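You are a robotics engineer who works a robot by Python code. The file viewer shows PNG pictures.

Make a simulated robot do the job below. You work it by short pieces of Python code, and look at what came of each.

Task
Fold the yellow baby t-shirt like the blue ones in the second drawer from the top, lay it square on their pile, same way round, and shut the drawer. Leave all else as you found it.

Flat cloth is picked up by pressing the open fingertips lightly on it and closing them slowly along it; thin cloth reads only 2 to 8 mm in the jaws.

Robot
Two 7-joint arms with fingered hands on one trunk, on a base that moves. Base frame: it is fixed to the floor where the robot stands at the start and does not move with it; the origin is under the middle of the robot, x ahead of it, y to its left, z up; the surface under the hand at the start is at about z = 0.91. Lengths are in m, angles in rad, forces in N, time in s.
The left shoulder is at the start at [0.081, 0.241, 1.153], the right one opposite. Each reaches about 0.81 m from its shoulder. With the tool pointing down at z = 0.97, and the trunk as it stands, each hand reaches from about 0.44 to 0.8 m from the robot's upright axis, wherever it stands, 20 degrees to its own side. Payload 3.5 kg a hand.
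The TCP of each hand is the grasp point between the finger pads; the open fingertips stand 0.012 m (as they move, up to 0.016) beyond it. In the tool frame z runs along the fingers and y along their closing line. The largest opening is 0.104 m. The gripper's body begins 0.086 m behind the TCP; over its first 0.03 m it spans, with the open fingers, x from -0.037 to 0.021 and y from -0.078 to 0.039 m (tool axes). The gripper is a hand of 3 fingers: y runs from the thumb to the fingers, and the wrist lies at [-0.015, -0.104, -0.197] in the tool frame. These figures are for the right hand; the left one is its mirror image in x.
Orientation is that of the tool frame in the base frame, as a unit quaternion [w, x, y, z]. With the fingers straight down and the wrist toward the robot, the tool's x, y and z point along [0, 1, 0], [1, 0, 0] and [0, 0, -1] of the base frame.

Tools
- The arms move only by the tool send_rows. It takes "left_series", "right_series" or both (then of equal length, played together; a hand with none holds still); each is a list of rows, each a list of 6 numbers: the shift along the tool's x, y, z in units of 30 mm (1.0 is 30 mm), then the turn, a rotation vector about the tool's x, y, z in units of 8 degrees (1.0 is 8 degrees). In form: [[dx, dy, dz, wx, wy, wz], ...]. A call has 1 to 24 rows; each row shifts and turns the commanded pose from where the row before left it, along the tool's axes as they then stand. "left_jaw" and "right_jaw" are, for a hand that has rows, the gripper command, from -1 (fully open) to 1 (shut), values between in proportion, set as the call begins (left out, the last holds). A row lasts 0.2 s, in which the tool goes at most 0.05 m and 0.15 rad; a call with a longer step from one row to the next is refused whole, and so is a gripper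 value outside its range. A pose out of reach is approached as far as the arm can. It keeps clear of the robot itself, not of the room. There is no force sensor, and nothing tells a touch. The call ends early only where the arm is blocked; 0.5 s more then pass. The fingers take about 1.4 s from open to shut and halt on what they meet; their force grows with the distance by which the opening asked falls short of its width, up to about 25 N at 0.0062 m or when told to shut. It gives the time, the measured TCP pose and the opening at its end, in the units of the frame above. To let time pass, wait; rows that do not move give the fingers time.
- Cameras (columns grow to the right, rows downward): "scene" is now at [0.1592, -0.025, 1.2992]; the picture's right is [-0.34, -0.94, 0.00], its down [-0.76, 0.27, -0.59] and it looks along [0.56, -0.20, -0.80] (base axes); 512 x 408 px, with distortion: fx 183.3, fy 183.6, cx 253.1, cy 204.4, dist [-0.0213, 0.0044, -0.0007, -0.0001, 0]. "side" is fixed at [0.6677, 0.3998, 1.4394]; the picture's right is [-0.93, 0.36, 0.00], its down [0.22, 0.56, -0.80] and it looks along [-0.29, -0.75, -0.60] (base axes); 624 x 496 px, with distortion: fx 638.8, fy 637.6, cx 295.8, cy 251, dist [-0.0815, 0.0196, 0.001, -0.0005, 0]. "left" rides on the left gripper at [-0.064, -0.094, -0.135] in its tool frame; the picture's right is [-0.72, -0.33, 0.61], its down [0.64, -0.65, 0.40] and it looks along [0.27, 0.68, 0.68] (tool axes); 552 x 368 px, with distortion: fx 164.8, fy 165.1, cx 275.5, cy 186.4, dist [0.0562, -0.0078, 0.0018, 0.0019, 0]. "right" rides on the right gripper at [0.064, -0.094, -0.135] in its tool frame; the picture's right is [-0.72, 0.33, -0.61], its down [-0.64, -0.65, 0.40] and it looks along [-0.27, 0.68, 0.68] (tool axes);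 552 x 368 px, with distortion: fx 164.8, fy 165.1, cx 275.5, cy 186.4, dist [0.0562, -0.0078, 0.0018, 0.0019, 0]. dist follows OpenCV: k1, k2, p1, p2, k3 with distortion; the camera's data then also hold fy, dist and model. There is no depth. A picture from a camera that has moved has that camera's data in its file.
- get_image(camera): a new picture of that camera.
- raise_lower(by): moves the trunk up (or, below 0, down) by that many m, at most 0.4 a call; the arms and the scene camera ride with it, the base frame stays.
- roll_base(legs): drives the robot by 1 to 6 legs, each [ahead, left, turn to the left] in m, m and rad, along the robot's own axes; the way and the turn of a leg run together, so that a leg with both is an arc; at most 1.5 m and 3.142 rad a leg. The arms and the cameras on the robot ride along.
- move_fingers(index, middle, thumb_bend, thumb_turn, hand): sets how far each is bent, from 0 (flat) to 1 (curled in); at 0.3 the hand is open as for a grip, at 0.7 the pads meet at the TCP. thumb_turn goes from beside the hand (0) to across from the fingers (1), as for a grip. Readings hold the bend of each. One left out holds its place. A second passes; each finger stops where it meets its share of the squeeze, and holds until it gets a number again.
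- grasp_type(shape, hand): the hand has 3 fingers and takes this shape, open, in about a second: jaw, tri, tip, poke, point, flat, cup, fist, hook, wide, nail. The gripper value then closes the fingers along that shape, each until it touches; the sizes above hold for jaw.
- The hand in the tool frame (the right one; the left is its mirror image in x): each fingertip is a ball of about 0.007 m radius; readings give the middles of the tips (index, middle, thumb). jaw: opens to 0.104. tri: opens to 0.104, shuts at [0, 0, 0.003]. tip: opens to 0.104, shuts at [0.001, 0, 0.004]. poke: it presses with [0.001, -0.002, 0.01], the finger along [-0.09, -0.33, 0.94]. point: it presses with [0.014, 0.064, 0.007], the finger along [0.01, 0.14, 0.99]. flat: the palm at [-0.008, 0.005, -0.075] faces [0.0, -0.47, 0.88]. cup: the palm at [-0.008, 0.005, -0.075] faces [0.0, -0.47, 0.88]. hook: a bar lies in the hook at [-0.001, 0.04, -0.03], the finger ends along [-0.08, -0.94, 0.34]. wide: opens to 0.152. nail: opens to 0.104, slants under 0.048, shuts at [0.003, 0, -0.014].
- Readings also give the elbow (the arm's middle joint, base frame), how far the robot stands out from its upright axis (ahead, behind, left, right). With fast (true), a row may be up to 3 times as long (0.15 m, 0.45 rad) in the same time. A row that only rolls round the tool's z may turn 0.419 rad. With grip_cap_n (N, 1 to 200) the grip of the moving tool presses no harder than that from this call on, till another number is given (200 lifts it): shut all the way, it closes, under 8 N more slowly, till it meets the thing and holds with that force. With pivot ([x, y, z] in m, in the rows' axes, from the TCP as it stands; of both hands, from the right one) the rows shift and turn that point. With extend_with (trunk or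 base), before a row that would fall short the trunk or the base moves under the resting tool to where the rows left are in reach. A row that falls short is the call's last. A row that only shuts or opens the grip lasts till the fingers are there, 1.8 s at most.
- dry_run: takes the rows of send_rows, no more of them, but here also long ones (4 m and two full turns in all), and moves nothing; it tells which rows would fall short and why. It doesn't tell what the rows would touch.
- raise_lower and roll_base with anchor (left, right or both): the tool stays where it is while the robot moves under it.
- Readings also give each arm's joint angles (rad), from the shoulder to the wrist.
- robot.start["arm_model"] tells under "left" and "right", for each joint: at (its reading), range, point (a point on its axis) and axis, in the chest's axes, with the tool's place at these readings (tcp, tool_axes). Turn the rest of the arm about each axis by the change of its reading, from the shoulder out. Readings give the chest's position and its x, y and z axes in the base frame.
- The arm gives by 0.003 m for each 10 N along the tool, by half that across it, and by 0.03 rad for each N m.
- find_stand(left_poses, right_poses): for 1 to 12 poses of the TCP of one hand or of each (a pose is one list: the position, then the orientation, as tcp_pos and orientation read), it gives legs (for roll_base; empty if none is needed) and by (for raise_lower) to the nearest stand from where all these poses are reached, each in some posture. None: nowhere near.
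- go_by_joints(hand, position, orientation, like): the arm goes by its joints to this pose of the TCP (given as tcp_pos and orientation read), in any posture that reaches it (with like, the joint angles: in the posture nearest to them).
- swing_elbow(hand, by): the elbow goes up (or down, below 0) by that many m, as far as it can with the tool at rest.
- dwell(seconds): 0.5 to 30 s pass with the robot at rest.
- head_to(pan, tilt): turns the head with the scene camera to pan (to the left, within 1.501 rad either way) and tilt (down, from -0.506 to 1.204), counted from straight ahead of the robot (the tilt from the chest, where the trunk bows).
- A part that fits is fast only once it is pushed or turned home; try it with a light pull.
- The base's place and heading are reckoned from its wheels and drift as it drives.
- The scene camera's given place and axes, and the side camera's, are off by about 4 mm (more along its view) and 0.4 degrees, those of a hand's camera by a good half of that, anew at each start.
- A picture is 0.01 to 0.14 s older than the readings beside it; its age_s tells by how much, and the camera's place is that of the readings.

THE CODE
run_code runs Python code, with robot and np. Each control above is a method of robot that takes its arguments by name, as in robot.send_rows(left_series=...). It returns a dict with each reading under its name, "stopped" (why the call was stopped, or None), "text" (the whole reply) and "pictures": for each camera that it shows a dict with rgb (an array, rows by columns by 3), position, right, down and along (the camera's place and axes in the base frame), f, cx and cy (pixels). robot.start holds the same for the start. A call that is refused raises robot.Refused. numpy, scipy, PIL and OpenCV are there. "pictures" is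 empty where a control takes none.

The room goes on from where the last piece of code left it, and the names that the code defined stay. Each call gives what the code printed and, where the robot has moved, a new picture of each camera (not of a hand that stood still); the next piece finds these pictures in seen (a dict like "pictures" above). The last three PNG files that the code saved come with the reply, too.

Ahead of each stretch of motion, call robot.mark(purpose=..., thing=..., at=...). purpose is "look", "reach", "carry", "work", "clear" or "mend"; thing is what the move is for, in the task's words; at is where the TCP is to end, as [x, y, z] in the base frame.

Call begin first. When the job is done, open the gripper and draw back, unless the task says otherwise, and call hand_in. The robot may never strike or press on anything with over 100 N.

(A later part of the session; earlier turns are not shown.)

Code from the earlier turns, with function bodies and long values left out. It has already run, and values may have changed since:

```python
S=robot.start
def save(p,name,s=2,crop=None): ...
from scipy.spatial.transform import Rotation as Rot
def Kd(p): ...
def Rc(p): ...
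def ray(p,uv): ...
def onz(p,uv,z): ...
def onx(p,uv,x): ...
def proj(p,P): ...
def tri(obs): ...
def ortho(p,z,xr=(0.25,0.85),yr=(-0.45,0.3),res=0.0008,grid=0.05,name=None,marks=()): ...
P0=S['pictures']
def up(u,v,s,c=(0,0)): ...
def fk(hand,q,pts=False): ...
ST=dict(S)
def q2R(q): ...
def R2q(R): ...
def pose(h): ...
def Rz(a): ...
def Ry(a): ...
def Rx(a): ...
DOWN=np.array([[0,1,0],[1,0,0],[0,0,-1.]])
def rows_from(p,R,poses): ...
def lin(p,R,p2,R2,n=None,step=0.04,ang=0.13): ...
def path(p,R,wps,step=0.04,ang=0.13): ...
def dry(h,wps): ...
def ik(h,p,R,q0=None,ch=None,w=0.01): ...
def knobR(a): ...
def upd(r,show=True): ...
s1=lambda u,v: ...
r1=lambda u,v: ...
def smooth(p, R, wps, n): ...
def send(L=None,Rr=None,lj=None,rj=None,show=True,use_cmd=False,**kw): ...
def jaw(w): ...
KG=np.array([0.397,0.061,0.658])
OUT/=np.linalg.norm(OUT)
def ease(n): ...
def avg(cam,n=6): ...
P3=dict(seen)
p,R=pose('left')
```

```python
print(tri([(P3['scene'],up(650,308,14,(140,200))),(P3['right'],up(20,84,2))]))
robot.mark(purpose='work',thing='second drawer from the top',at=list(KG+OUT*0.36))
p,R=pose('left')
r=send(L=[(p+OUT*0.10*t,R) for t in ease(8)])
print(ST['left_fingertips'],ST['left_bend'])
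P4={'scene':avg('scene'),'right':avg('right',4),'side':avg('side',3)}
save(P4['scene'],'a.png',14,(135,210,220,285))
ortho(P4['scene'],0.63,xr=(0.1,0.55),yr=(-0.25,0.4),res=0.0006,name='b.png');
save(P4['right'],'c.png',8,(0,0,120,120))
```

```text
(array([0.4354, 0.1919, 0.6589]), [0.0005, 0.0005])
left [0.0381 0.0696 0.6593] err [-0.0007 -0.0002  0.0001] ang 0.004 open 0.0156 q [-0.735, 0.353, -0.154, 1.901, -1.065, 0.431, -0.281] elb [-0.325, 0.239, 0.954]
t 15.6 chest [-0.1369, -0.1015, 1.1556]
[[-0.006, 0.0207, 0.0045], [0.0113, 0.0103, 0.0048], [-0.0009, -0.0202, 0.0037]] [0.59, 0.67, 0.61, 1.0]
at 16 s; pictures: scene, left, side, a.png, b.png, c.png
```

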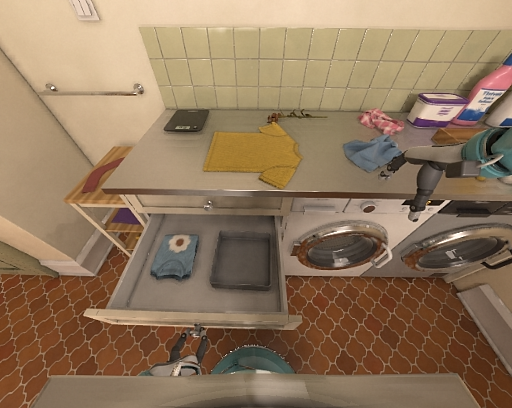

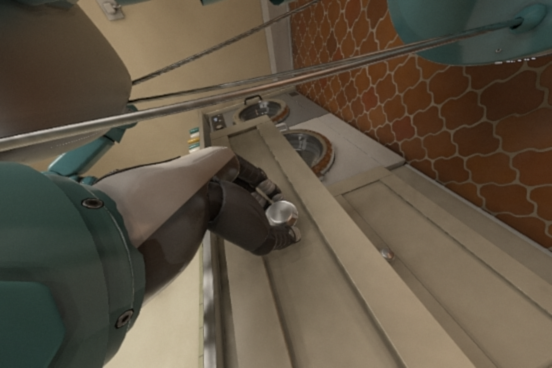

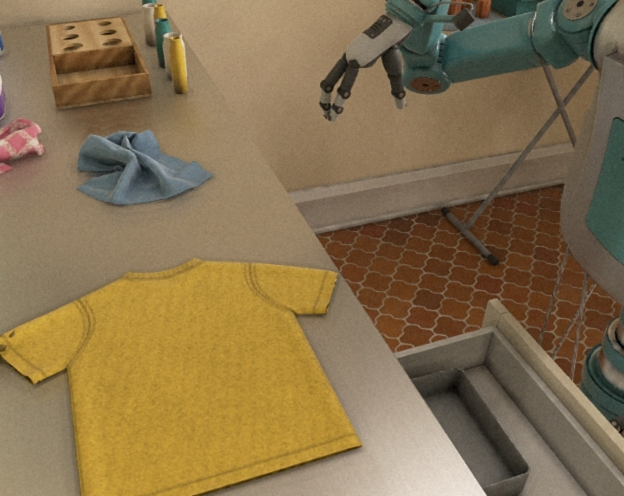

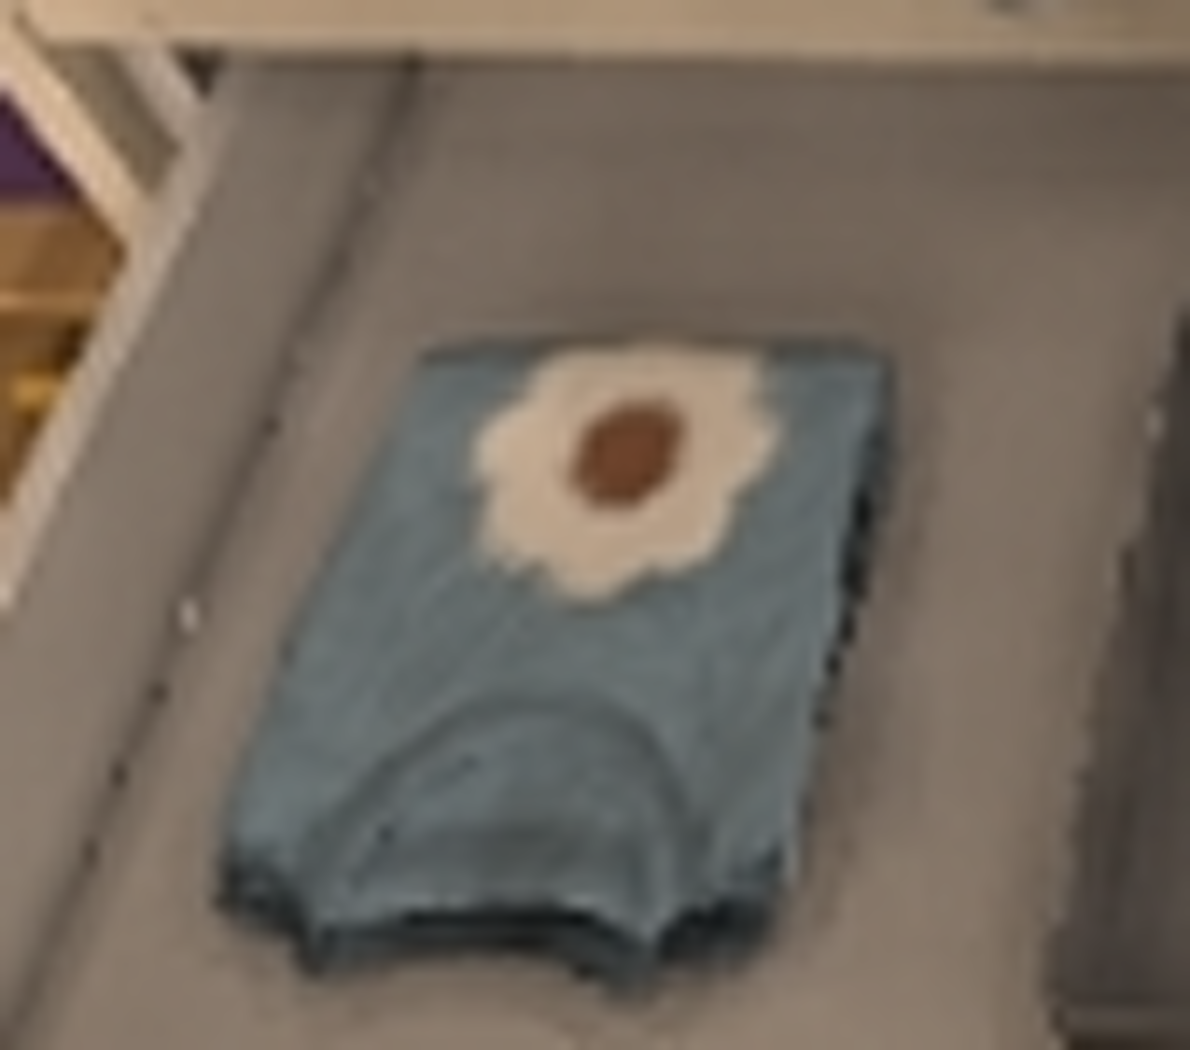

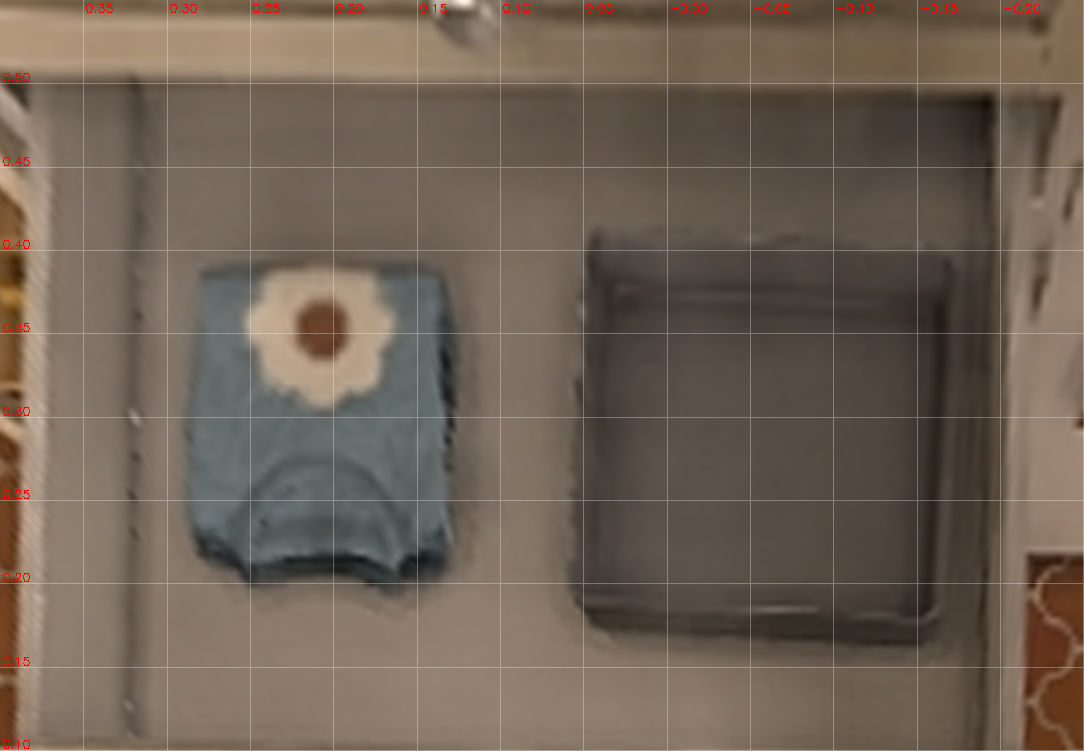

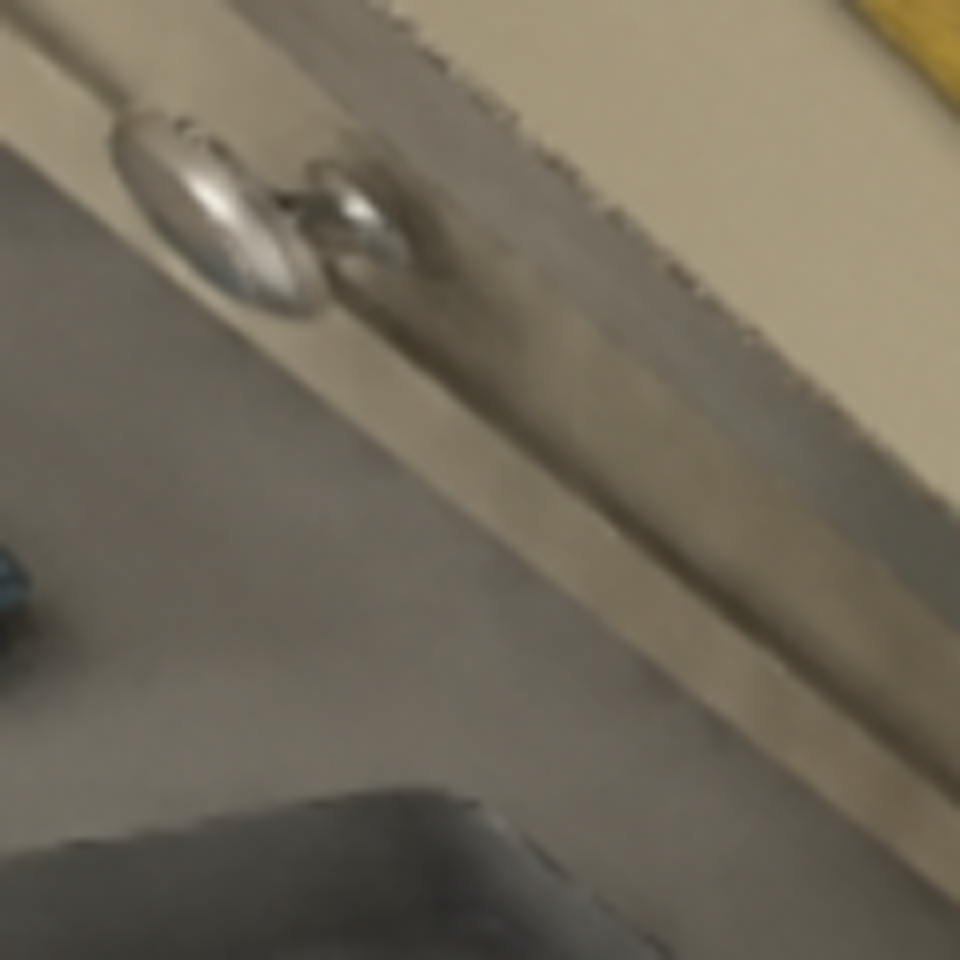

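```python
s4=lambda u,v:up(u,v,14,(135,210))
sh=dict(P3['scene']);sh['position']=P3['scene']['position']+OUT*0.1007
print('flower',tri([(sh,up(650,308,14,(140,200))),(P4['scene'],s4(628,453))]))
PILE={}
for n,a in dict(farL=(420,352),farR=(885,352),nearL=(222,850),nearR=(790,850),tipL=(322,932),tipR=(652,940),neck=(490,905),flower=(628,453),midL=(300,620),midR=(838,600)).items():
    PILE[n]=onz(P4['scene'],s4(*a),0.657);print(n,PILE[n])
print('low tips',onz(P4['scene'],s4(318,975),0.64),onz(P4['scene'],s4(635,995),0.64))
# drawer floor and walls
print(tri([(P4['side'],(436.5,379)),(P4['scene'],(276.5,292))]))
ortho(P4['scene'],0.657,xr=(0.15,0.42),yr=(0.05,0.35),res=0.0003,grid=0.02,name='a.png')
ortho(P4['side'],0.912,xr=(0.35,0.85),yr=(-0.33,0.12),res=0.0005,grid=0.02,name='b.png')
ortho(P0['left'],0.912,xr=(0.6,0.95),yr=(-0.35,0.12),res=0.0005,grid=0.02,name='c.png');
```

```text
flower (array([0.3401, 0.1973, 0.652 ]), [0.0004, 0.0004])
farL [0.3703 0.2652 0.657 ]
farR [0.3711 0.1276 0.657 ]
nearL [0.2213 0.2692 0.657 ]
nearR [0.2227 0.1226 0.657 ]
tipL [0.2007 0.2362 0.657 ]
tipR [0.1995 0.1522 0.657 ]
neck [0.2079 0.1957 0.657 ]
flower [0.3372 0.1946 0.657 ]
midL [0.2851 0.2711 0.657 ]
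midR [0.2922 0.1248 0.657 ]
low tips [0.1958 0.2424 0.64  ] [0.1916 0.1597 0.64  ]
(array([ 0.1714, -0.1936,  0.6056]), [0.0108, 0.0108])
at 16 s; pictures: a.png, b.png, c.png
```

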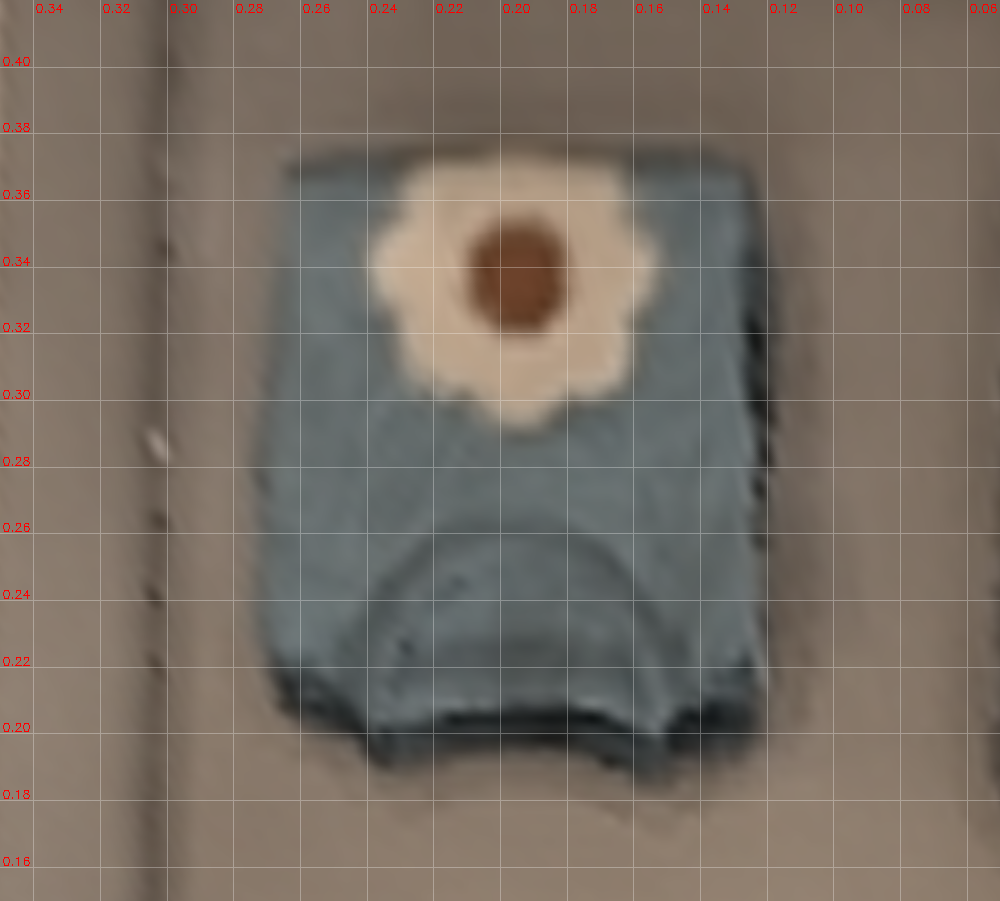

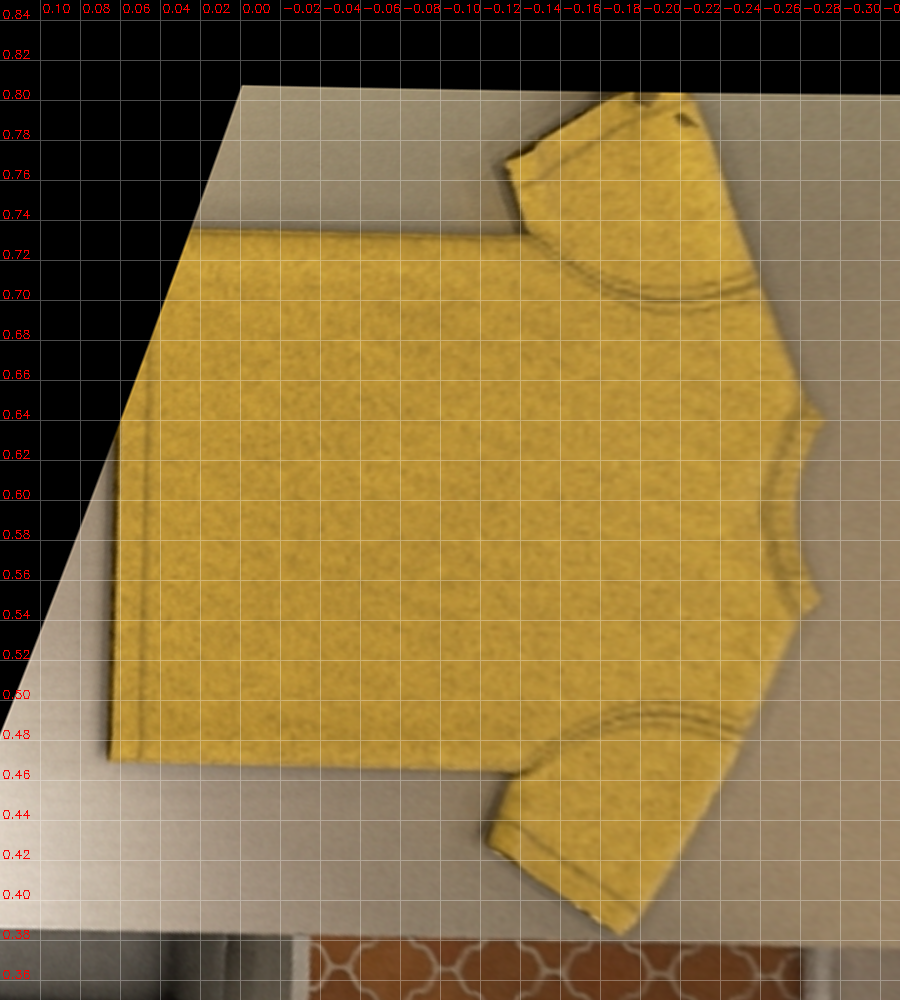

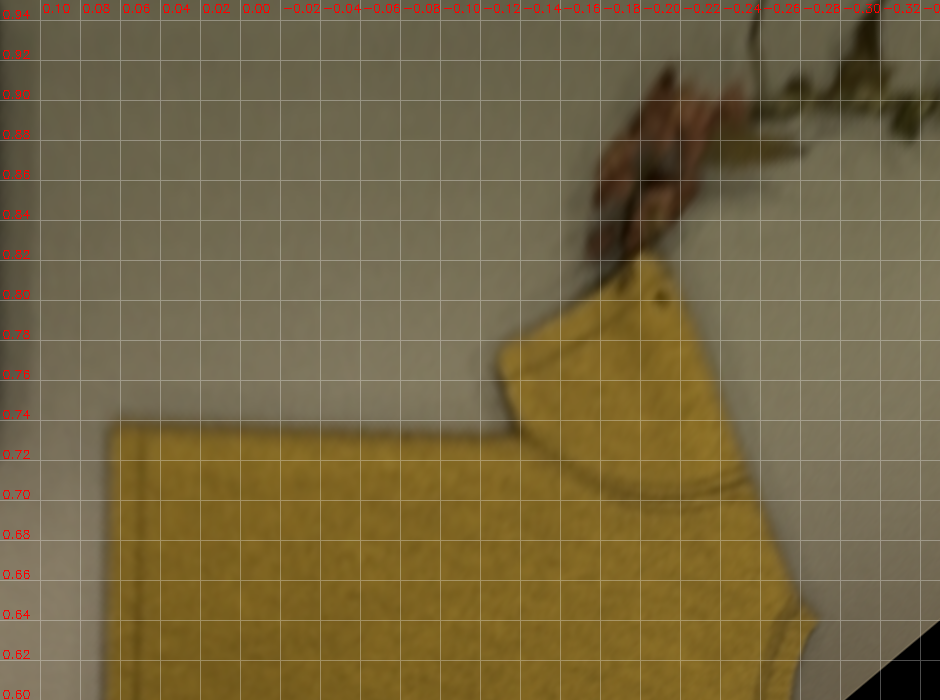

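```python
robot.mark(purpose='work',thing='second drawer from the top',at=list(KG))
p,R=pose('left')
tgt=np.array([0.3975,0.0602,0.6587])
mid=tgt+OUT*0.012
L=[(p+(mid-p)*t,R) for t in ease(17)]+lin(mid,R,tgt,R,2)
r=send(L=L)
print(ST['left_fingertips'],ST['left_bend'])
a=avg('scene',3);save(a,'a.png',8,(130,180,300,280))
```

```text
left [0.3977 0.0615 0.6594] err [0.0002 0.0013 0.0007] ang 0.003 open 0.0148 q [0.524, 0.433, -0.717, 1.119, -1.108, 0.326, 0.333] elb [-0.001, 0.249, 0.895]
t 19.8 chest [-0.1371, -0.1011, 1.1557]
[[-0.0072, 0.02, 0.0042], [0.0109, 0.0088, 0.0048], [-0.0009, -0.0202, 0.0037]] [0.6, 0.68, 0.61, 1.0]
at 20 s; pictures: scene, left, side, a.png
```

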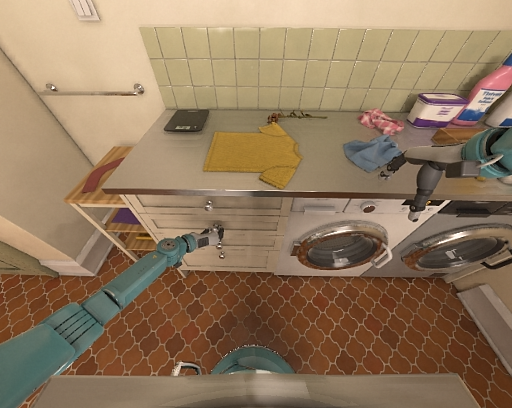

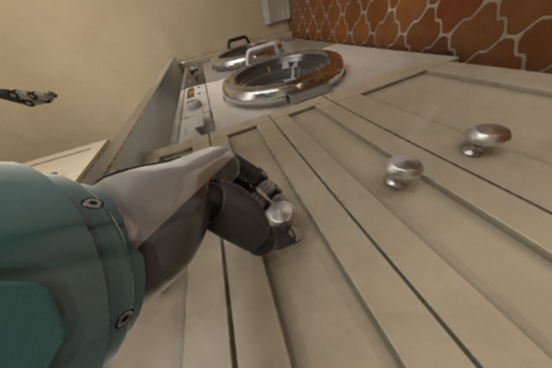

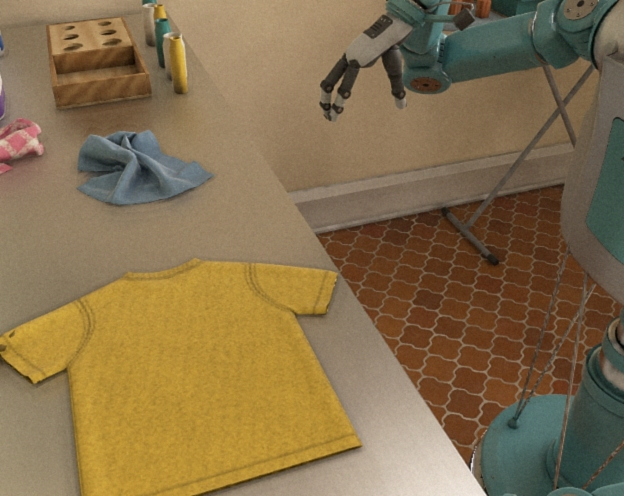

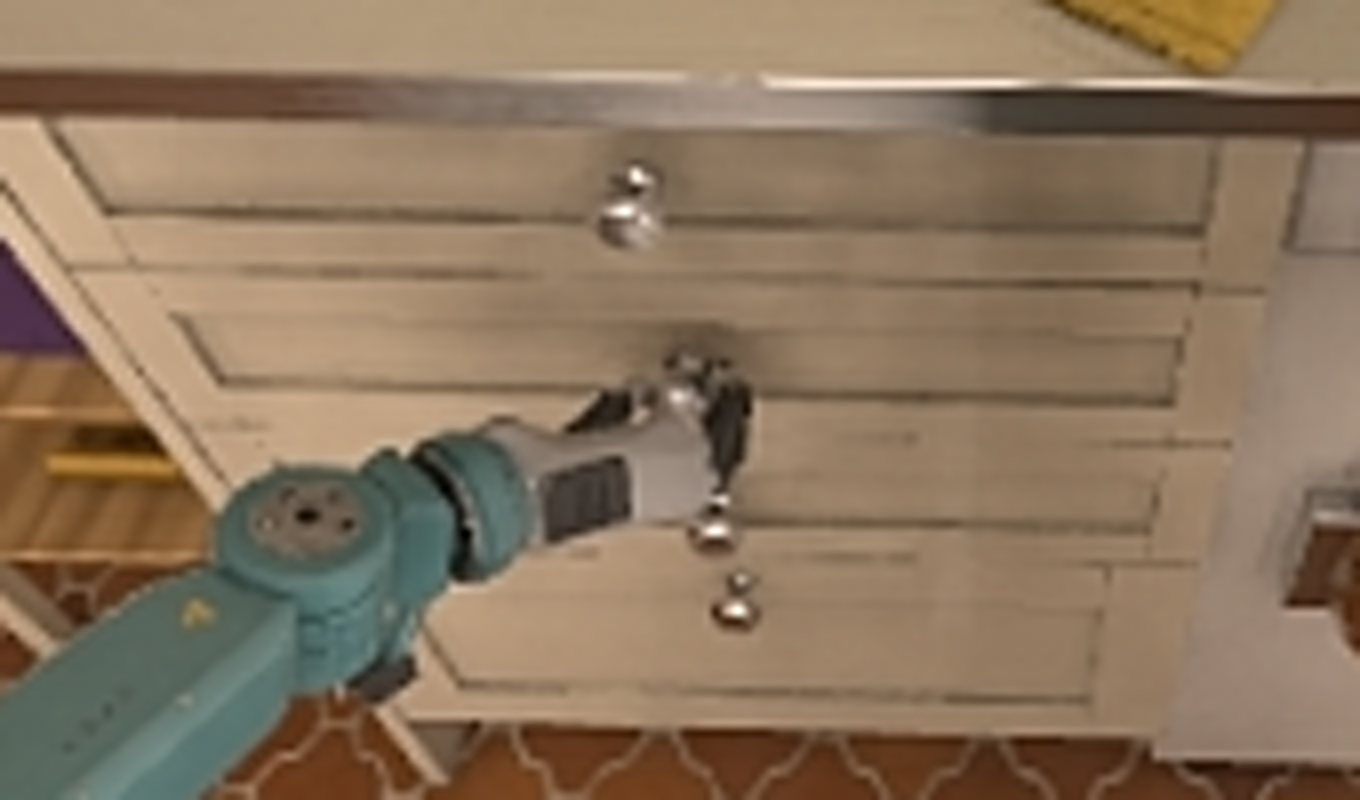

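```python
O=np.array([0.603,0.0655,0]);U=np.array([-0.024,-1,0]);U/=np.linalg.norm(U);Sx=np.array([1,-0.024,0]);Sx/=np.linalg.norm(Sx)
def W(s,u,z): return O+s*Sx+u*U+np.array([0,0,z])
def TR(yaw=0,tilt=0,roll=0):
    # tilt>0: fingers point forward (away from the wrist); roll about the closing line
    return Rz(yaw-1.4)@Ry(-tilt)@Rx(roll)@DOWN
print(TR(0,30)[:,2])
def chest(bx,by,dz=0,bow=0.172,head=0):
    R=Rz(head)@Ry(np.degrees(bow));return (np.array([bx,by,0.80+dz])+R@np.array([0,0,0.361]),R)
QL=S['left_joint angles'];QR=S['right_joint angles']
def chk(h,ps,ch):
    q=QL if h=='left' else QR;out=[]
    for p,R in ps:
        q,e,Pp=ik(h,p,R,q,ch);out.append('%s e%.3f q4 %.2f q6 %.2f elb %s'%(h[0],e,q[3],q[5],Pp[3].round(2)))
    return out
near_L=[(W(-0.124,0.025,0.922),TR(-10)),(W(-0.045,0.025,0.925),TR(0,-25))]
near_R=[(W(-0.18,0.225,0.922),TR(-20)),(W(0.02,0.225,0.925),TR(20,-20))]
for bx,by,dz,bow in[(-0.04,-0.08,0,0.172),(0.0,-0.08,0,0.172),(0.05,-0.08,0.1,0.05),(0.08,-0.08,0.15,0.0)]:
    print(bx,by,dz);ch=chest(bx,by,dz,bow)
    print(*chk('left',near_L,ch),*chk('right',near_R,ch),sep='\n')
print(robot.find_stand(left_poses=[list(p)+R2q(R) for p,R in near_L],right_poses=[list(p)+R2q(R) for p,R in near_R])['text'])
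```

```text
[ 0.4999 -0.0122 -0.866 ]
-0.04 -0.08 0
l e0.000 q4 2.06 q6 -1.57 elb [0.27 0.32 1.03]
l e0.000 q4 1.17 q6 -1.72 elb [0.33 0.22 1.08]
r e0.000 q4 2.12 q6 -2.01 elb [ 0.32 -0.41  1.08]
r e0.000 q4 0.64 q6 -1.41 elb [ 0.34 -0.31  1.12]
0.0 -0.08 0
l e0.000 q4 2.22 q6 -1.64 elb [0.3  0.33 1.03]
l e0.000 q4 1.43 q6 -1.79 elb [0.36 0.24 1.06]
r e0.000 q4 2.25 q6 -2.01 elb [ 0.37 -0.41  1.11]
r e0.000 q4 1.06 q6 -1.43 elb [ 0.38 -0.36  1.12]
0.05 -0.08 0.1
l e0.000 q4 2.12 q6 -1.37 elb [0.28 0.34 1.11]
l e0.000 q4 1.39 q6 -1.55 elb [0.35 0.25 1.13]
r e0.000 q4 2.15 q6 -2.01 elb [ 0.32 -0.41  1.08]
r e0.000 q4 1.01 q6 -1.36 elb [ 0.37 -0.35  1.14]
0.08 -0.08 0.15
l e0.000 q4 2.06 q6 -1.26 elb [0.28 0.34 1.14]
l e0.000 q4 1.37 q6 -1.44 elb [0.35 0.25 1.16]
r e0.000 q4 2.08 q6 -1.91 elb [ 0.23 -0.39  1.04]
r e0.000 q4 0.99 q6 -1.38 elb [ 0.35 -0.32  1.14]
legs: [[0.3, 0.075, 0.0]]
by: 0.1
at 20 s; pictures: scene, side
```

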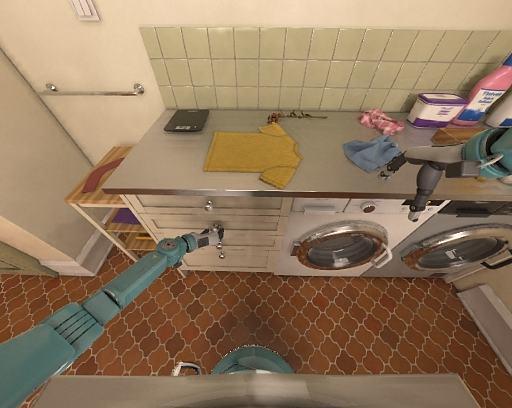

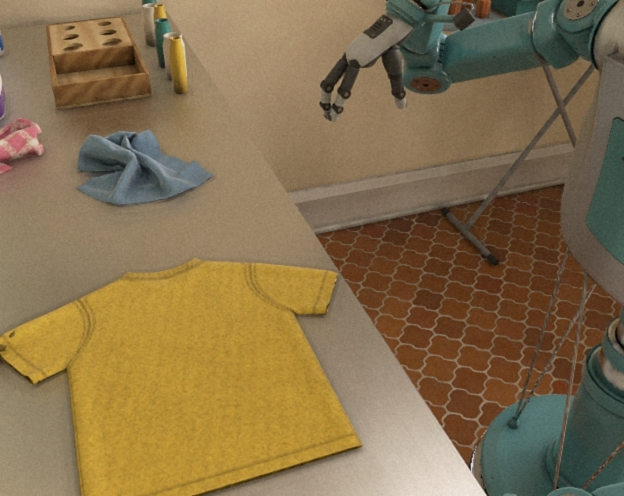

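```python
def dry2(Lp,Rp):
    args={}
    n=max(len(Lp or []),len(Rp or []))
    for h,ps in(('left',Lp),('right',Rp)):
        if ps:
            ps=list(ps)+[ps[-1]]*(n-len(ps));p,R=pose(h);args[h+'_series']=rows_from(p,R,ps)
    return robot.dry_run(**args)['text']
mv=np.array([0.152,0.04,0])
pl,Rl=pose('left');pr,Rr_=pose('right')
RLg=TR(-10,3);RRg=TR(-20,3)
Rm=Rl@Rot.from_rotvec(0.5*Rot.from_matrix(Rl.T@RLg).as_rotvec()).as_matrix()
Lp=[(np.array([0.33,0.06,0.69]),Rl),(np.array([0.29,0.04,0.88]),Rm),(W(-0.12,0.022,0.97)-mv,RLg),(W(-0.12,0.022,0.92)-mv,RLg),(W(-0.08,0.022,0.95)-mv,TR(-5,-10)),(W(-0.045,0.022,0.927)-mv,TR(0,-30))]
Rp=[(pr,Rr_),(pr,Rr_),(W(-0.18,0.225,0.97)-mv,RRg),(W(-0.18,0.225,0.92)-mv,RRg),(W(-0.08,0.225,1.0)-mv,TR(0,-8)),(W(0.015,0.225,0.927)-mv,TR(20,-20))]
print(dry2(Lp,Rp))
```

```text
every row is in reach
left fingertips at the last pose, as now bent (base frame): [[0.421, -0.004, 0.913], [0.411, 0.014, 0.918], [0.387, 0.002, 0.934]]
right fingertips at the last pose, as now bent (base frame): [[0.51, -0.177, 0.905], [0.516, -0.193, 0.903], [0.408, -0.218, 0.946]]
at 20 s; pictures: scene, side
```

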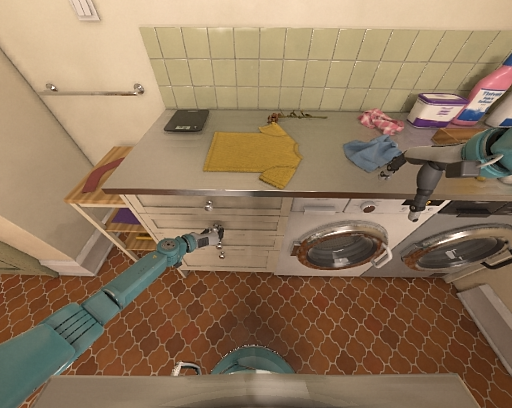

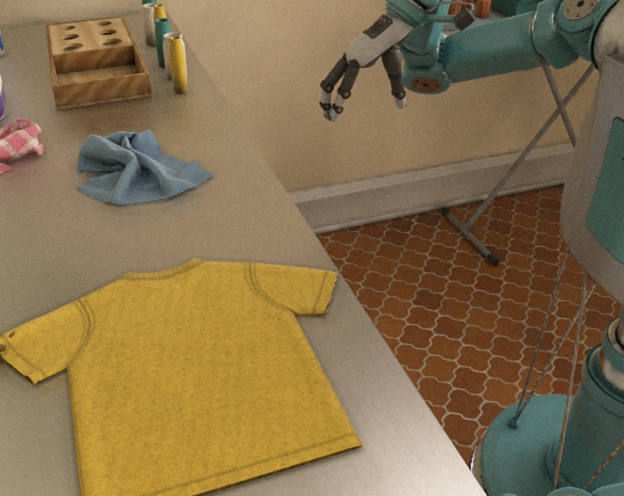

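```python
robot.mark(purpose='clear',thing='knob of the second drawer',at=[0.345,0.062,0.68])
pl,Rl=pose('left')
send(L=[(pl,Rl)],lj=jaw(0.055),show=False)
print(ST['left_opening'])
pl,Rl=pose('left');pr,Rr_=pose('right')
send(L=lin(pl,Rl,[0.352,0.062,0.675],Rl,2),show=False)
robot.mark(purpose='reach',thing='yellow baby t-shirt, near hem corner and sleeve',at=list(W(-0.12,0.022,0.96)))
pl,Rl=pose('left')
L=smooth(pl,Rl,[([0.30,0.05,0.79],Rl@Rot.from_rotvec(0.3*Rot.from_matrix(Rl.T@RLg).as_rotvec()).as_matrix()),([0.295,0.025,0.905],Rl@Rot.from_rotvec(0.7*Rot.from_matrix(Rl.T@RLg).as_rotvec()).as_matrix()),(W(-0.12,0.022,0.965)-mv,RLg)],None)
Rr=smooth(pr,Rr_,[(W(-0.18,0.225,0.965)-mv,RRg)],len(L))
r=send(L=L,Rr=Rr,lj=jaw(0.028),rj=jaw(0.036))
if not r.get('stopped'): r=upd(robot.roll_base(legs=[[0.152,0.04,0]]))
print(ST['left_fingertips'],ST['right_fingertips'])
```

```text
0.0558
left [0.3323 0.006  0.9645] err [ 0.0018 -0.0004 -0.0005] ang 0.008 open 0.0264 q [1.41, 0.623, -1.164, 2.028, 0.798, -1.536, 1.033] elb [0.131, 0.295, 1.079]
right [ 0.266  -0.1954  0.9652] err [ 0.0003 -0.0003  0.0002] ang 0.001 open 0.035 q [1.609, 0.443, -1.426, 2.173, 0.857, -2.009, 1.895] elb [0.166, -0.445, 1.119]
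t 26.5 chest [-0.1374, -0.1012, 1.1563]
left [0.4834, 0.0473, 0.9642] [0.017, 0.774, 0.633, 0.017] open 0.0264 q [1.41, 0.623, -1.164, 2.028, 0.798, -1.536, 1.033]
right [0.4175, -0.154, 0.9649] [0.022, 0.825, 0.564, 0.015] open 0.035 q [1.609, 0.443, -1.426, 2.171, 0.857, -2.009, 1.895]
base [-0.0478, -0.0632, 0.006] chest [0.0141, -0.0607, 1.1563] t 28.2
[[-0.0051, 0.0207, 0.0039], [0.0115, 0.0207, 0.0044], [-0.0003, -0.0223, 0.0025]] [[0.0058, 0.0241, 0.0043], [-0.0109, 0.0239, 0.0039], [-0.0001, -0.0258, 0.0032]]
at 28 s; pictures: scene, right, left, side
```

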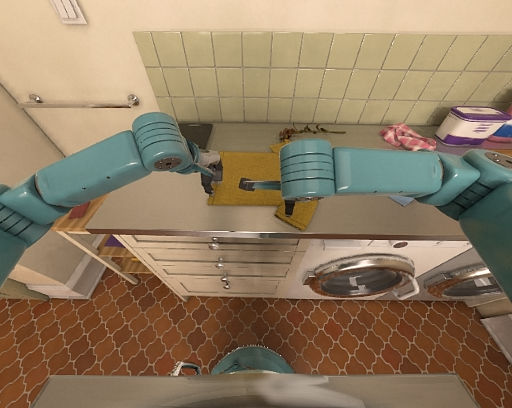

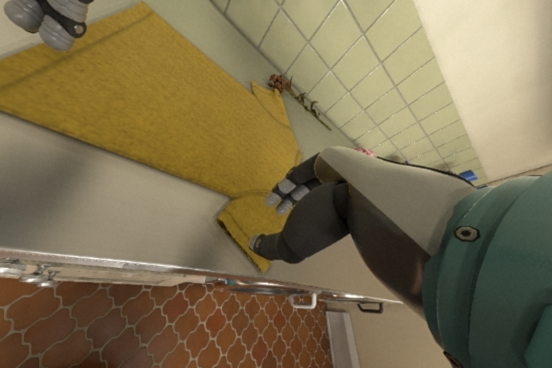

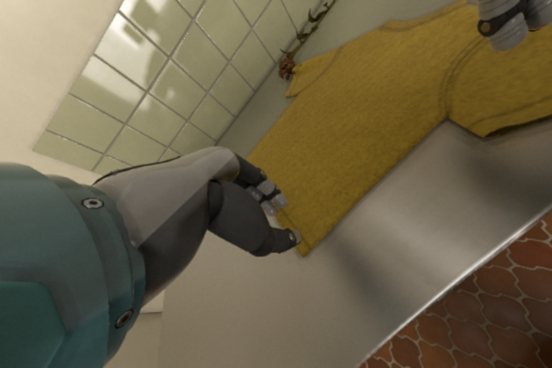

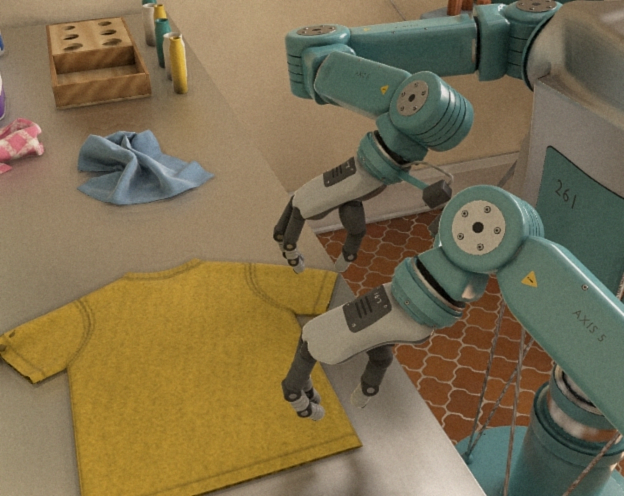

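```python
P5={c:avg(c,3) for c in('left','right','scene','side')}
kw=dict(xr=(0.35,0.6),yr=(-0.27,0.12),res=0.0003,grid=0.02)
ortho(P5['left'],0.912,name='a.png',**kw);ortho(P5['right'],0.912,name='b.png',**kw)
save(P5['right'],'c.png',8,(190,160,330,290))
```

```text
at 28 s; pictures: a.png, b.png, c.png
```

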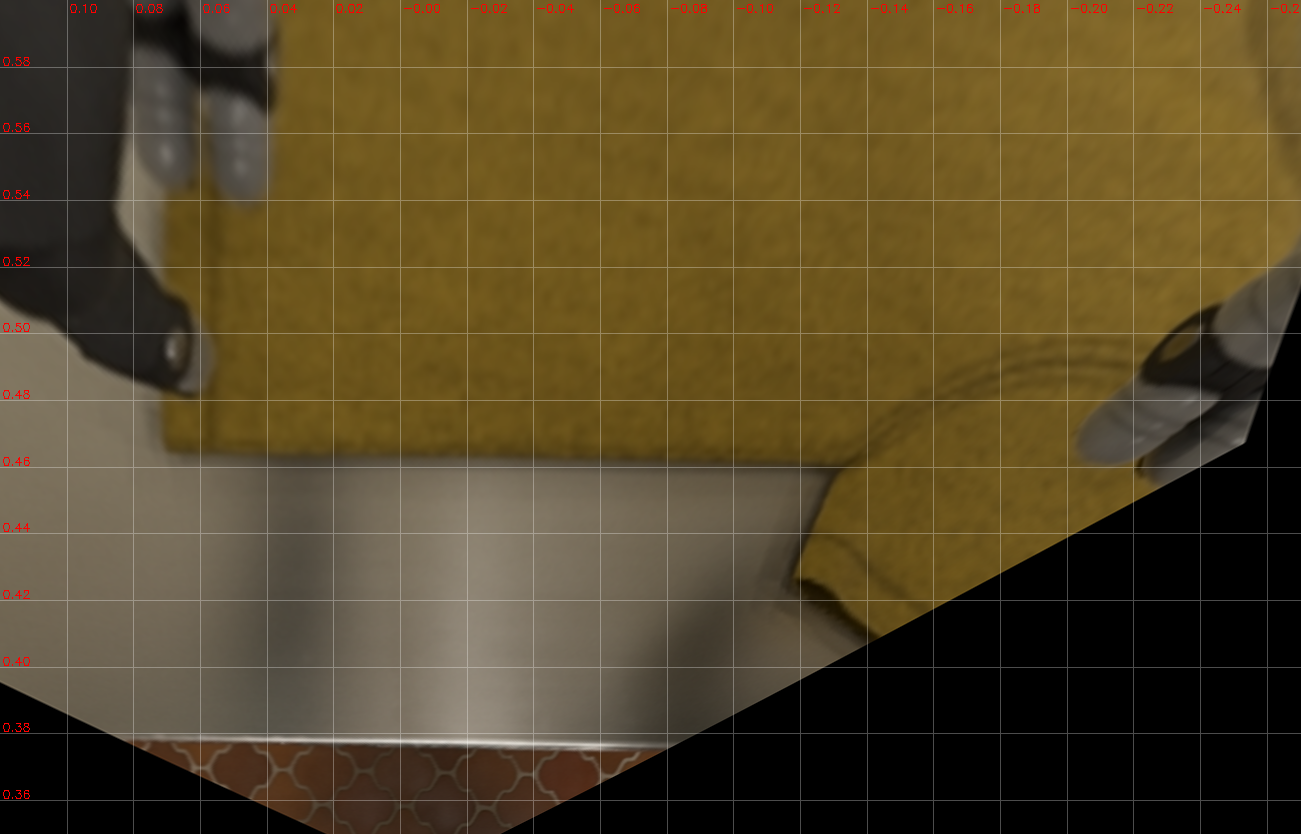

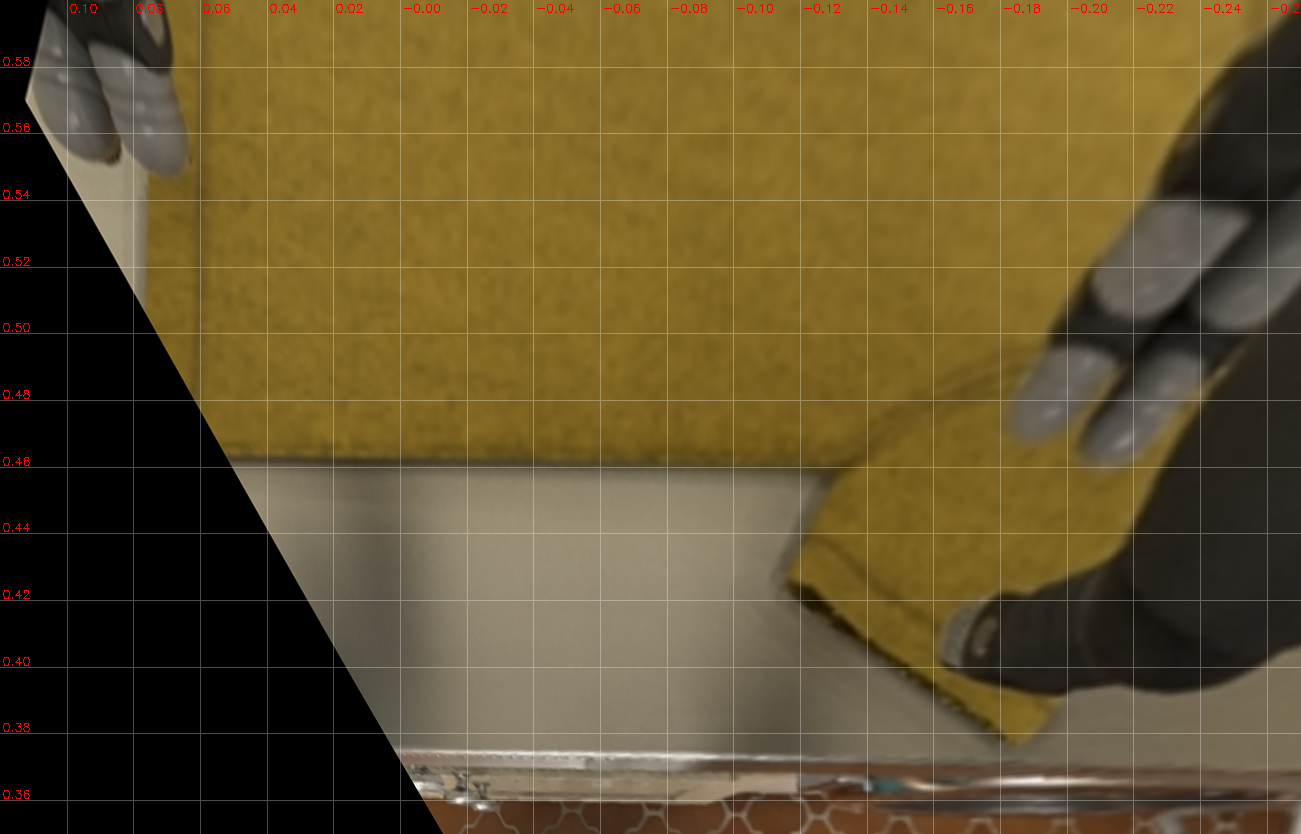

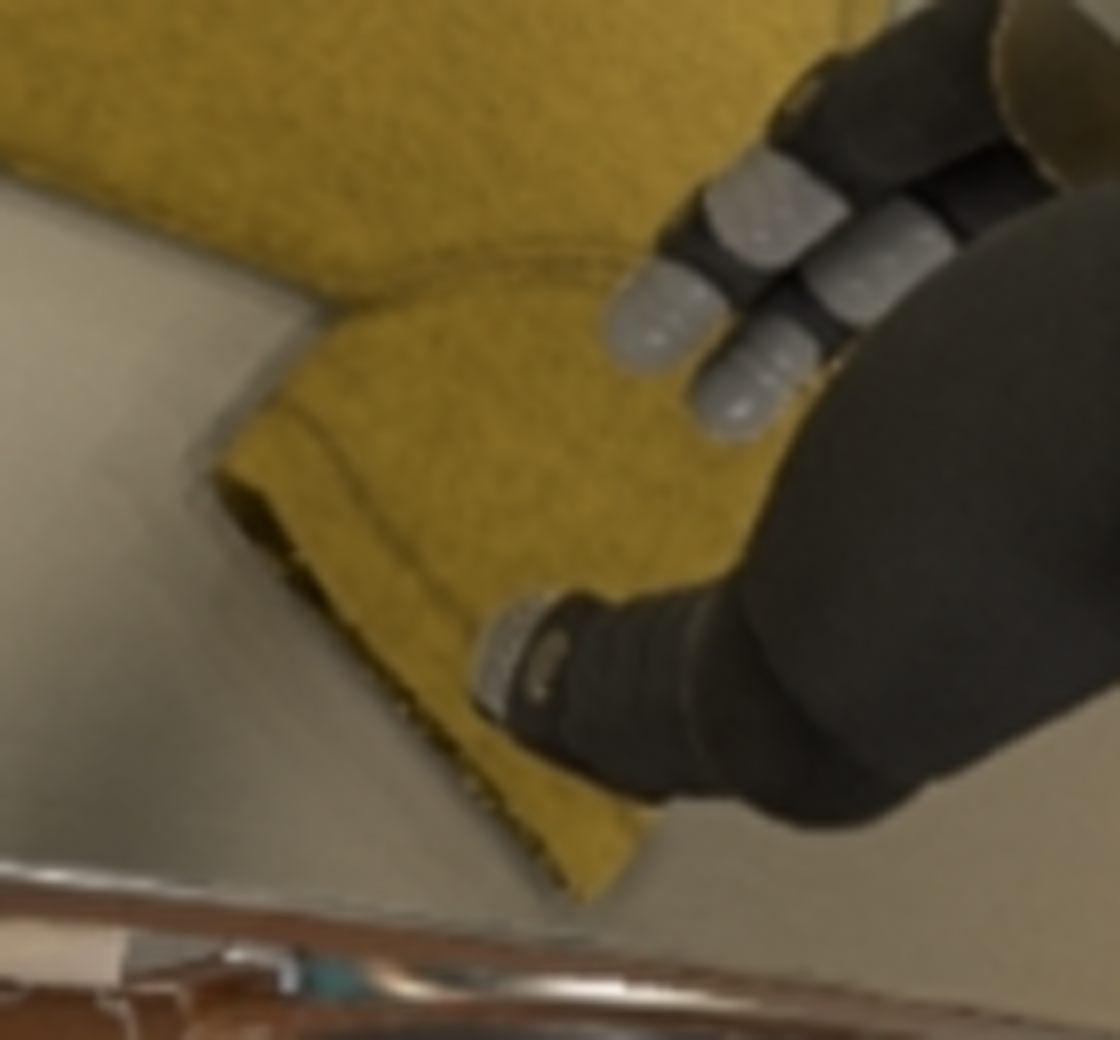

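```python
O=np.array([0.598,0.0695,0])
RLg=TR(-6,2);RRg=TR(-24,2)
GL=W(-0.1175,0.023,0.9225);GR=np.array([0.418,-0.165,0.9225])
pl,Rl=pose('left');pr,Rr_=pose('right')
dz=np.array([0,0,1.])
r=send(L=path(pl,Rl,[(GL+dz*0.012,RLg,2),(GL,RLg,3)]),Rr=path(pr,Rr_,[(GR+dz*0.012,RRg,2),(GR,RRg,3)]))
def tips(h):
    p,R=pose(h);return p+np.array(ST[h+'_fingertips'])@R.T
print(tips('left'),tips('right'),ST['left_fingertips'],ST['right_fingertips'],sep='\n')
```

```text
left [0.4801 0.0496 0.9234] err [0.0001 0.0003 0.0009] ang 0.003 open 0.0265 q [1.335, 0.621, -1.215, 2.028, 0.695, -1.524, 1.119] elb [0.275, 0.335, 1.059]
right [ 0.4181 -0.165   0.9231] err [0.0001 0.     0.0006] ang 0.004 open 0.0352 q [1.719, 0.466, -1.681, 2.155, 0.904, -1.843, 2.086] elb [0.318, -0.41, 1.143]
t 29.6 chest [0.0141, -0.0607, 1.1564]
[[0.5001 0.0418 0.9202]
 [0.5023 0.0583 0.9197]
 [0.4581 0.0522 0.9201]]
[[ 0.4425 -0.1701  0.9197]
 [ 0.4352 -0.1851  0.9201]
 [ 0.3949 -0.1541  0.9189]]
[[-0.0051, 0.0207, 0.0039], [0.0115, 0.0207, 0.0044], [-0.0003, -0.0223, 0.0025]]
[[0.0058, 0.0241, 0.0043], [-0.0109, 0.0239, 0.0039], [-0.0001, -0.0258, 0.0032]]
at 30 s; pictures: scene, right, left, side
```

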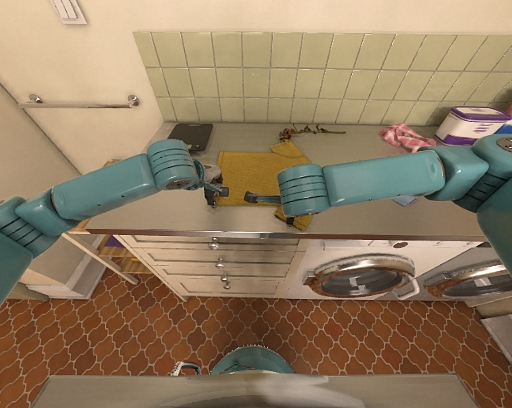

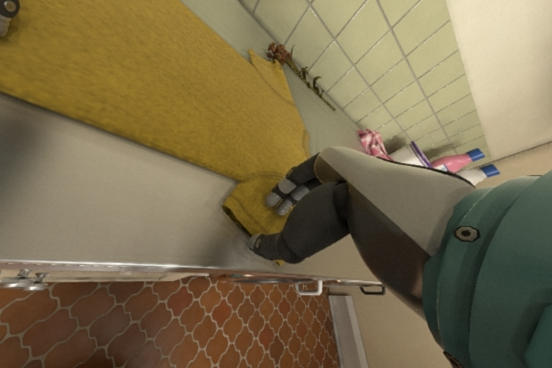

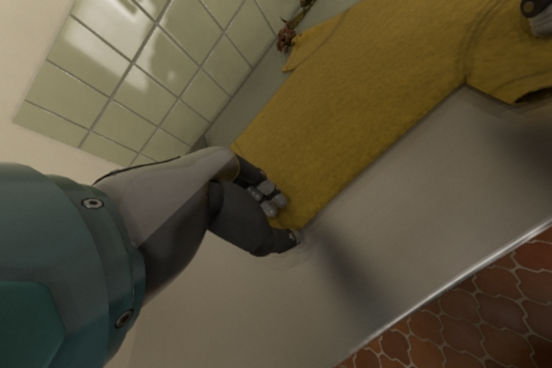

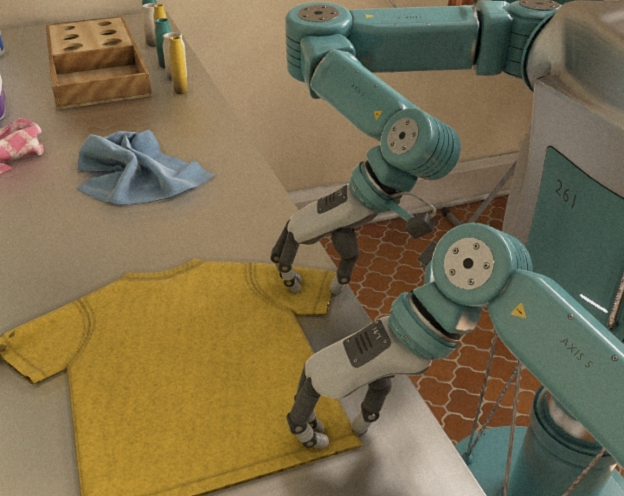

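```python
pl,Rl=pose('left');pr,Rr_=pose('right')
r=send(L=[(pl-dz*0.0038,Rl)],Rr=[(pr-dz*0.0035,Rr_)])
print(tips('left'),tips('right'),ST['left_fingertips'],ST['right_fingertips'],sep='\n')
def look(crop=(190,150,350,290),s=5):
    a=avg('left',2);b=avg('right',2)
    im=np.hstack([a['rgb'][crop[1]:crop[3],552-crop[2]:552-crop[0]],b['rgb'][crop[1]:crop[3],crop[0]:crop[2]]])
    im=(255*(im/255.)**0.7).astype(np.uint8)
    save(im,'a.png',s);return a,b
look();
```

```text
left [0.4797 0.0496 0.9231] err [-0.0004  0.      0.0035] ang 0.002 open 0.0286 q [1.335, 0.621, -1.213, 2.028, 0.696, -1.524, 1.119] elb [0.276, 0.335, 1.057]
right [ 0.4176 -0.1647  0.9226] err [-0.0005  0.0003  0.003 ] ang 0.002 open 0.0355 q [1.749, 0.464, -1.707, 2.155, 0.922, -1.82, 2.103] elb [0.318, -0.409, 1.15]
t 30.2 chest [0.0136, -0.0607, 1.1552]
[[0.4994 0.0403 0.9207]
 [0.5019 0.0583 0.9194]
 [0.4577 0.0522 0.9198]]
[[ 0.442  -0.1698  0.9192]
 [ 0.4347 -0.1848  0.9195]
 [ 0.3944 -0.1538  0.9185]]
[[-0.0066, 0.0206, 0.0031], [0.0115, 0.0207, 0.0044], [-0.0003, -0.0223, 0.0025]]
[[0.0058, 0.0241, 0.0043], [-0.0109, 0.0239, 0.0039], [-0.0001, -0.0258, 0.0032]]
at 30 s; pictures: scene, side, a.png
```

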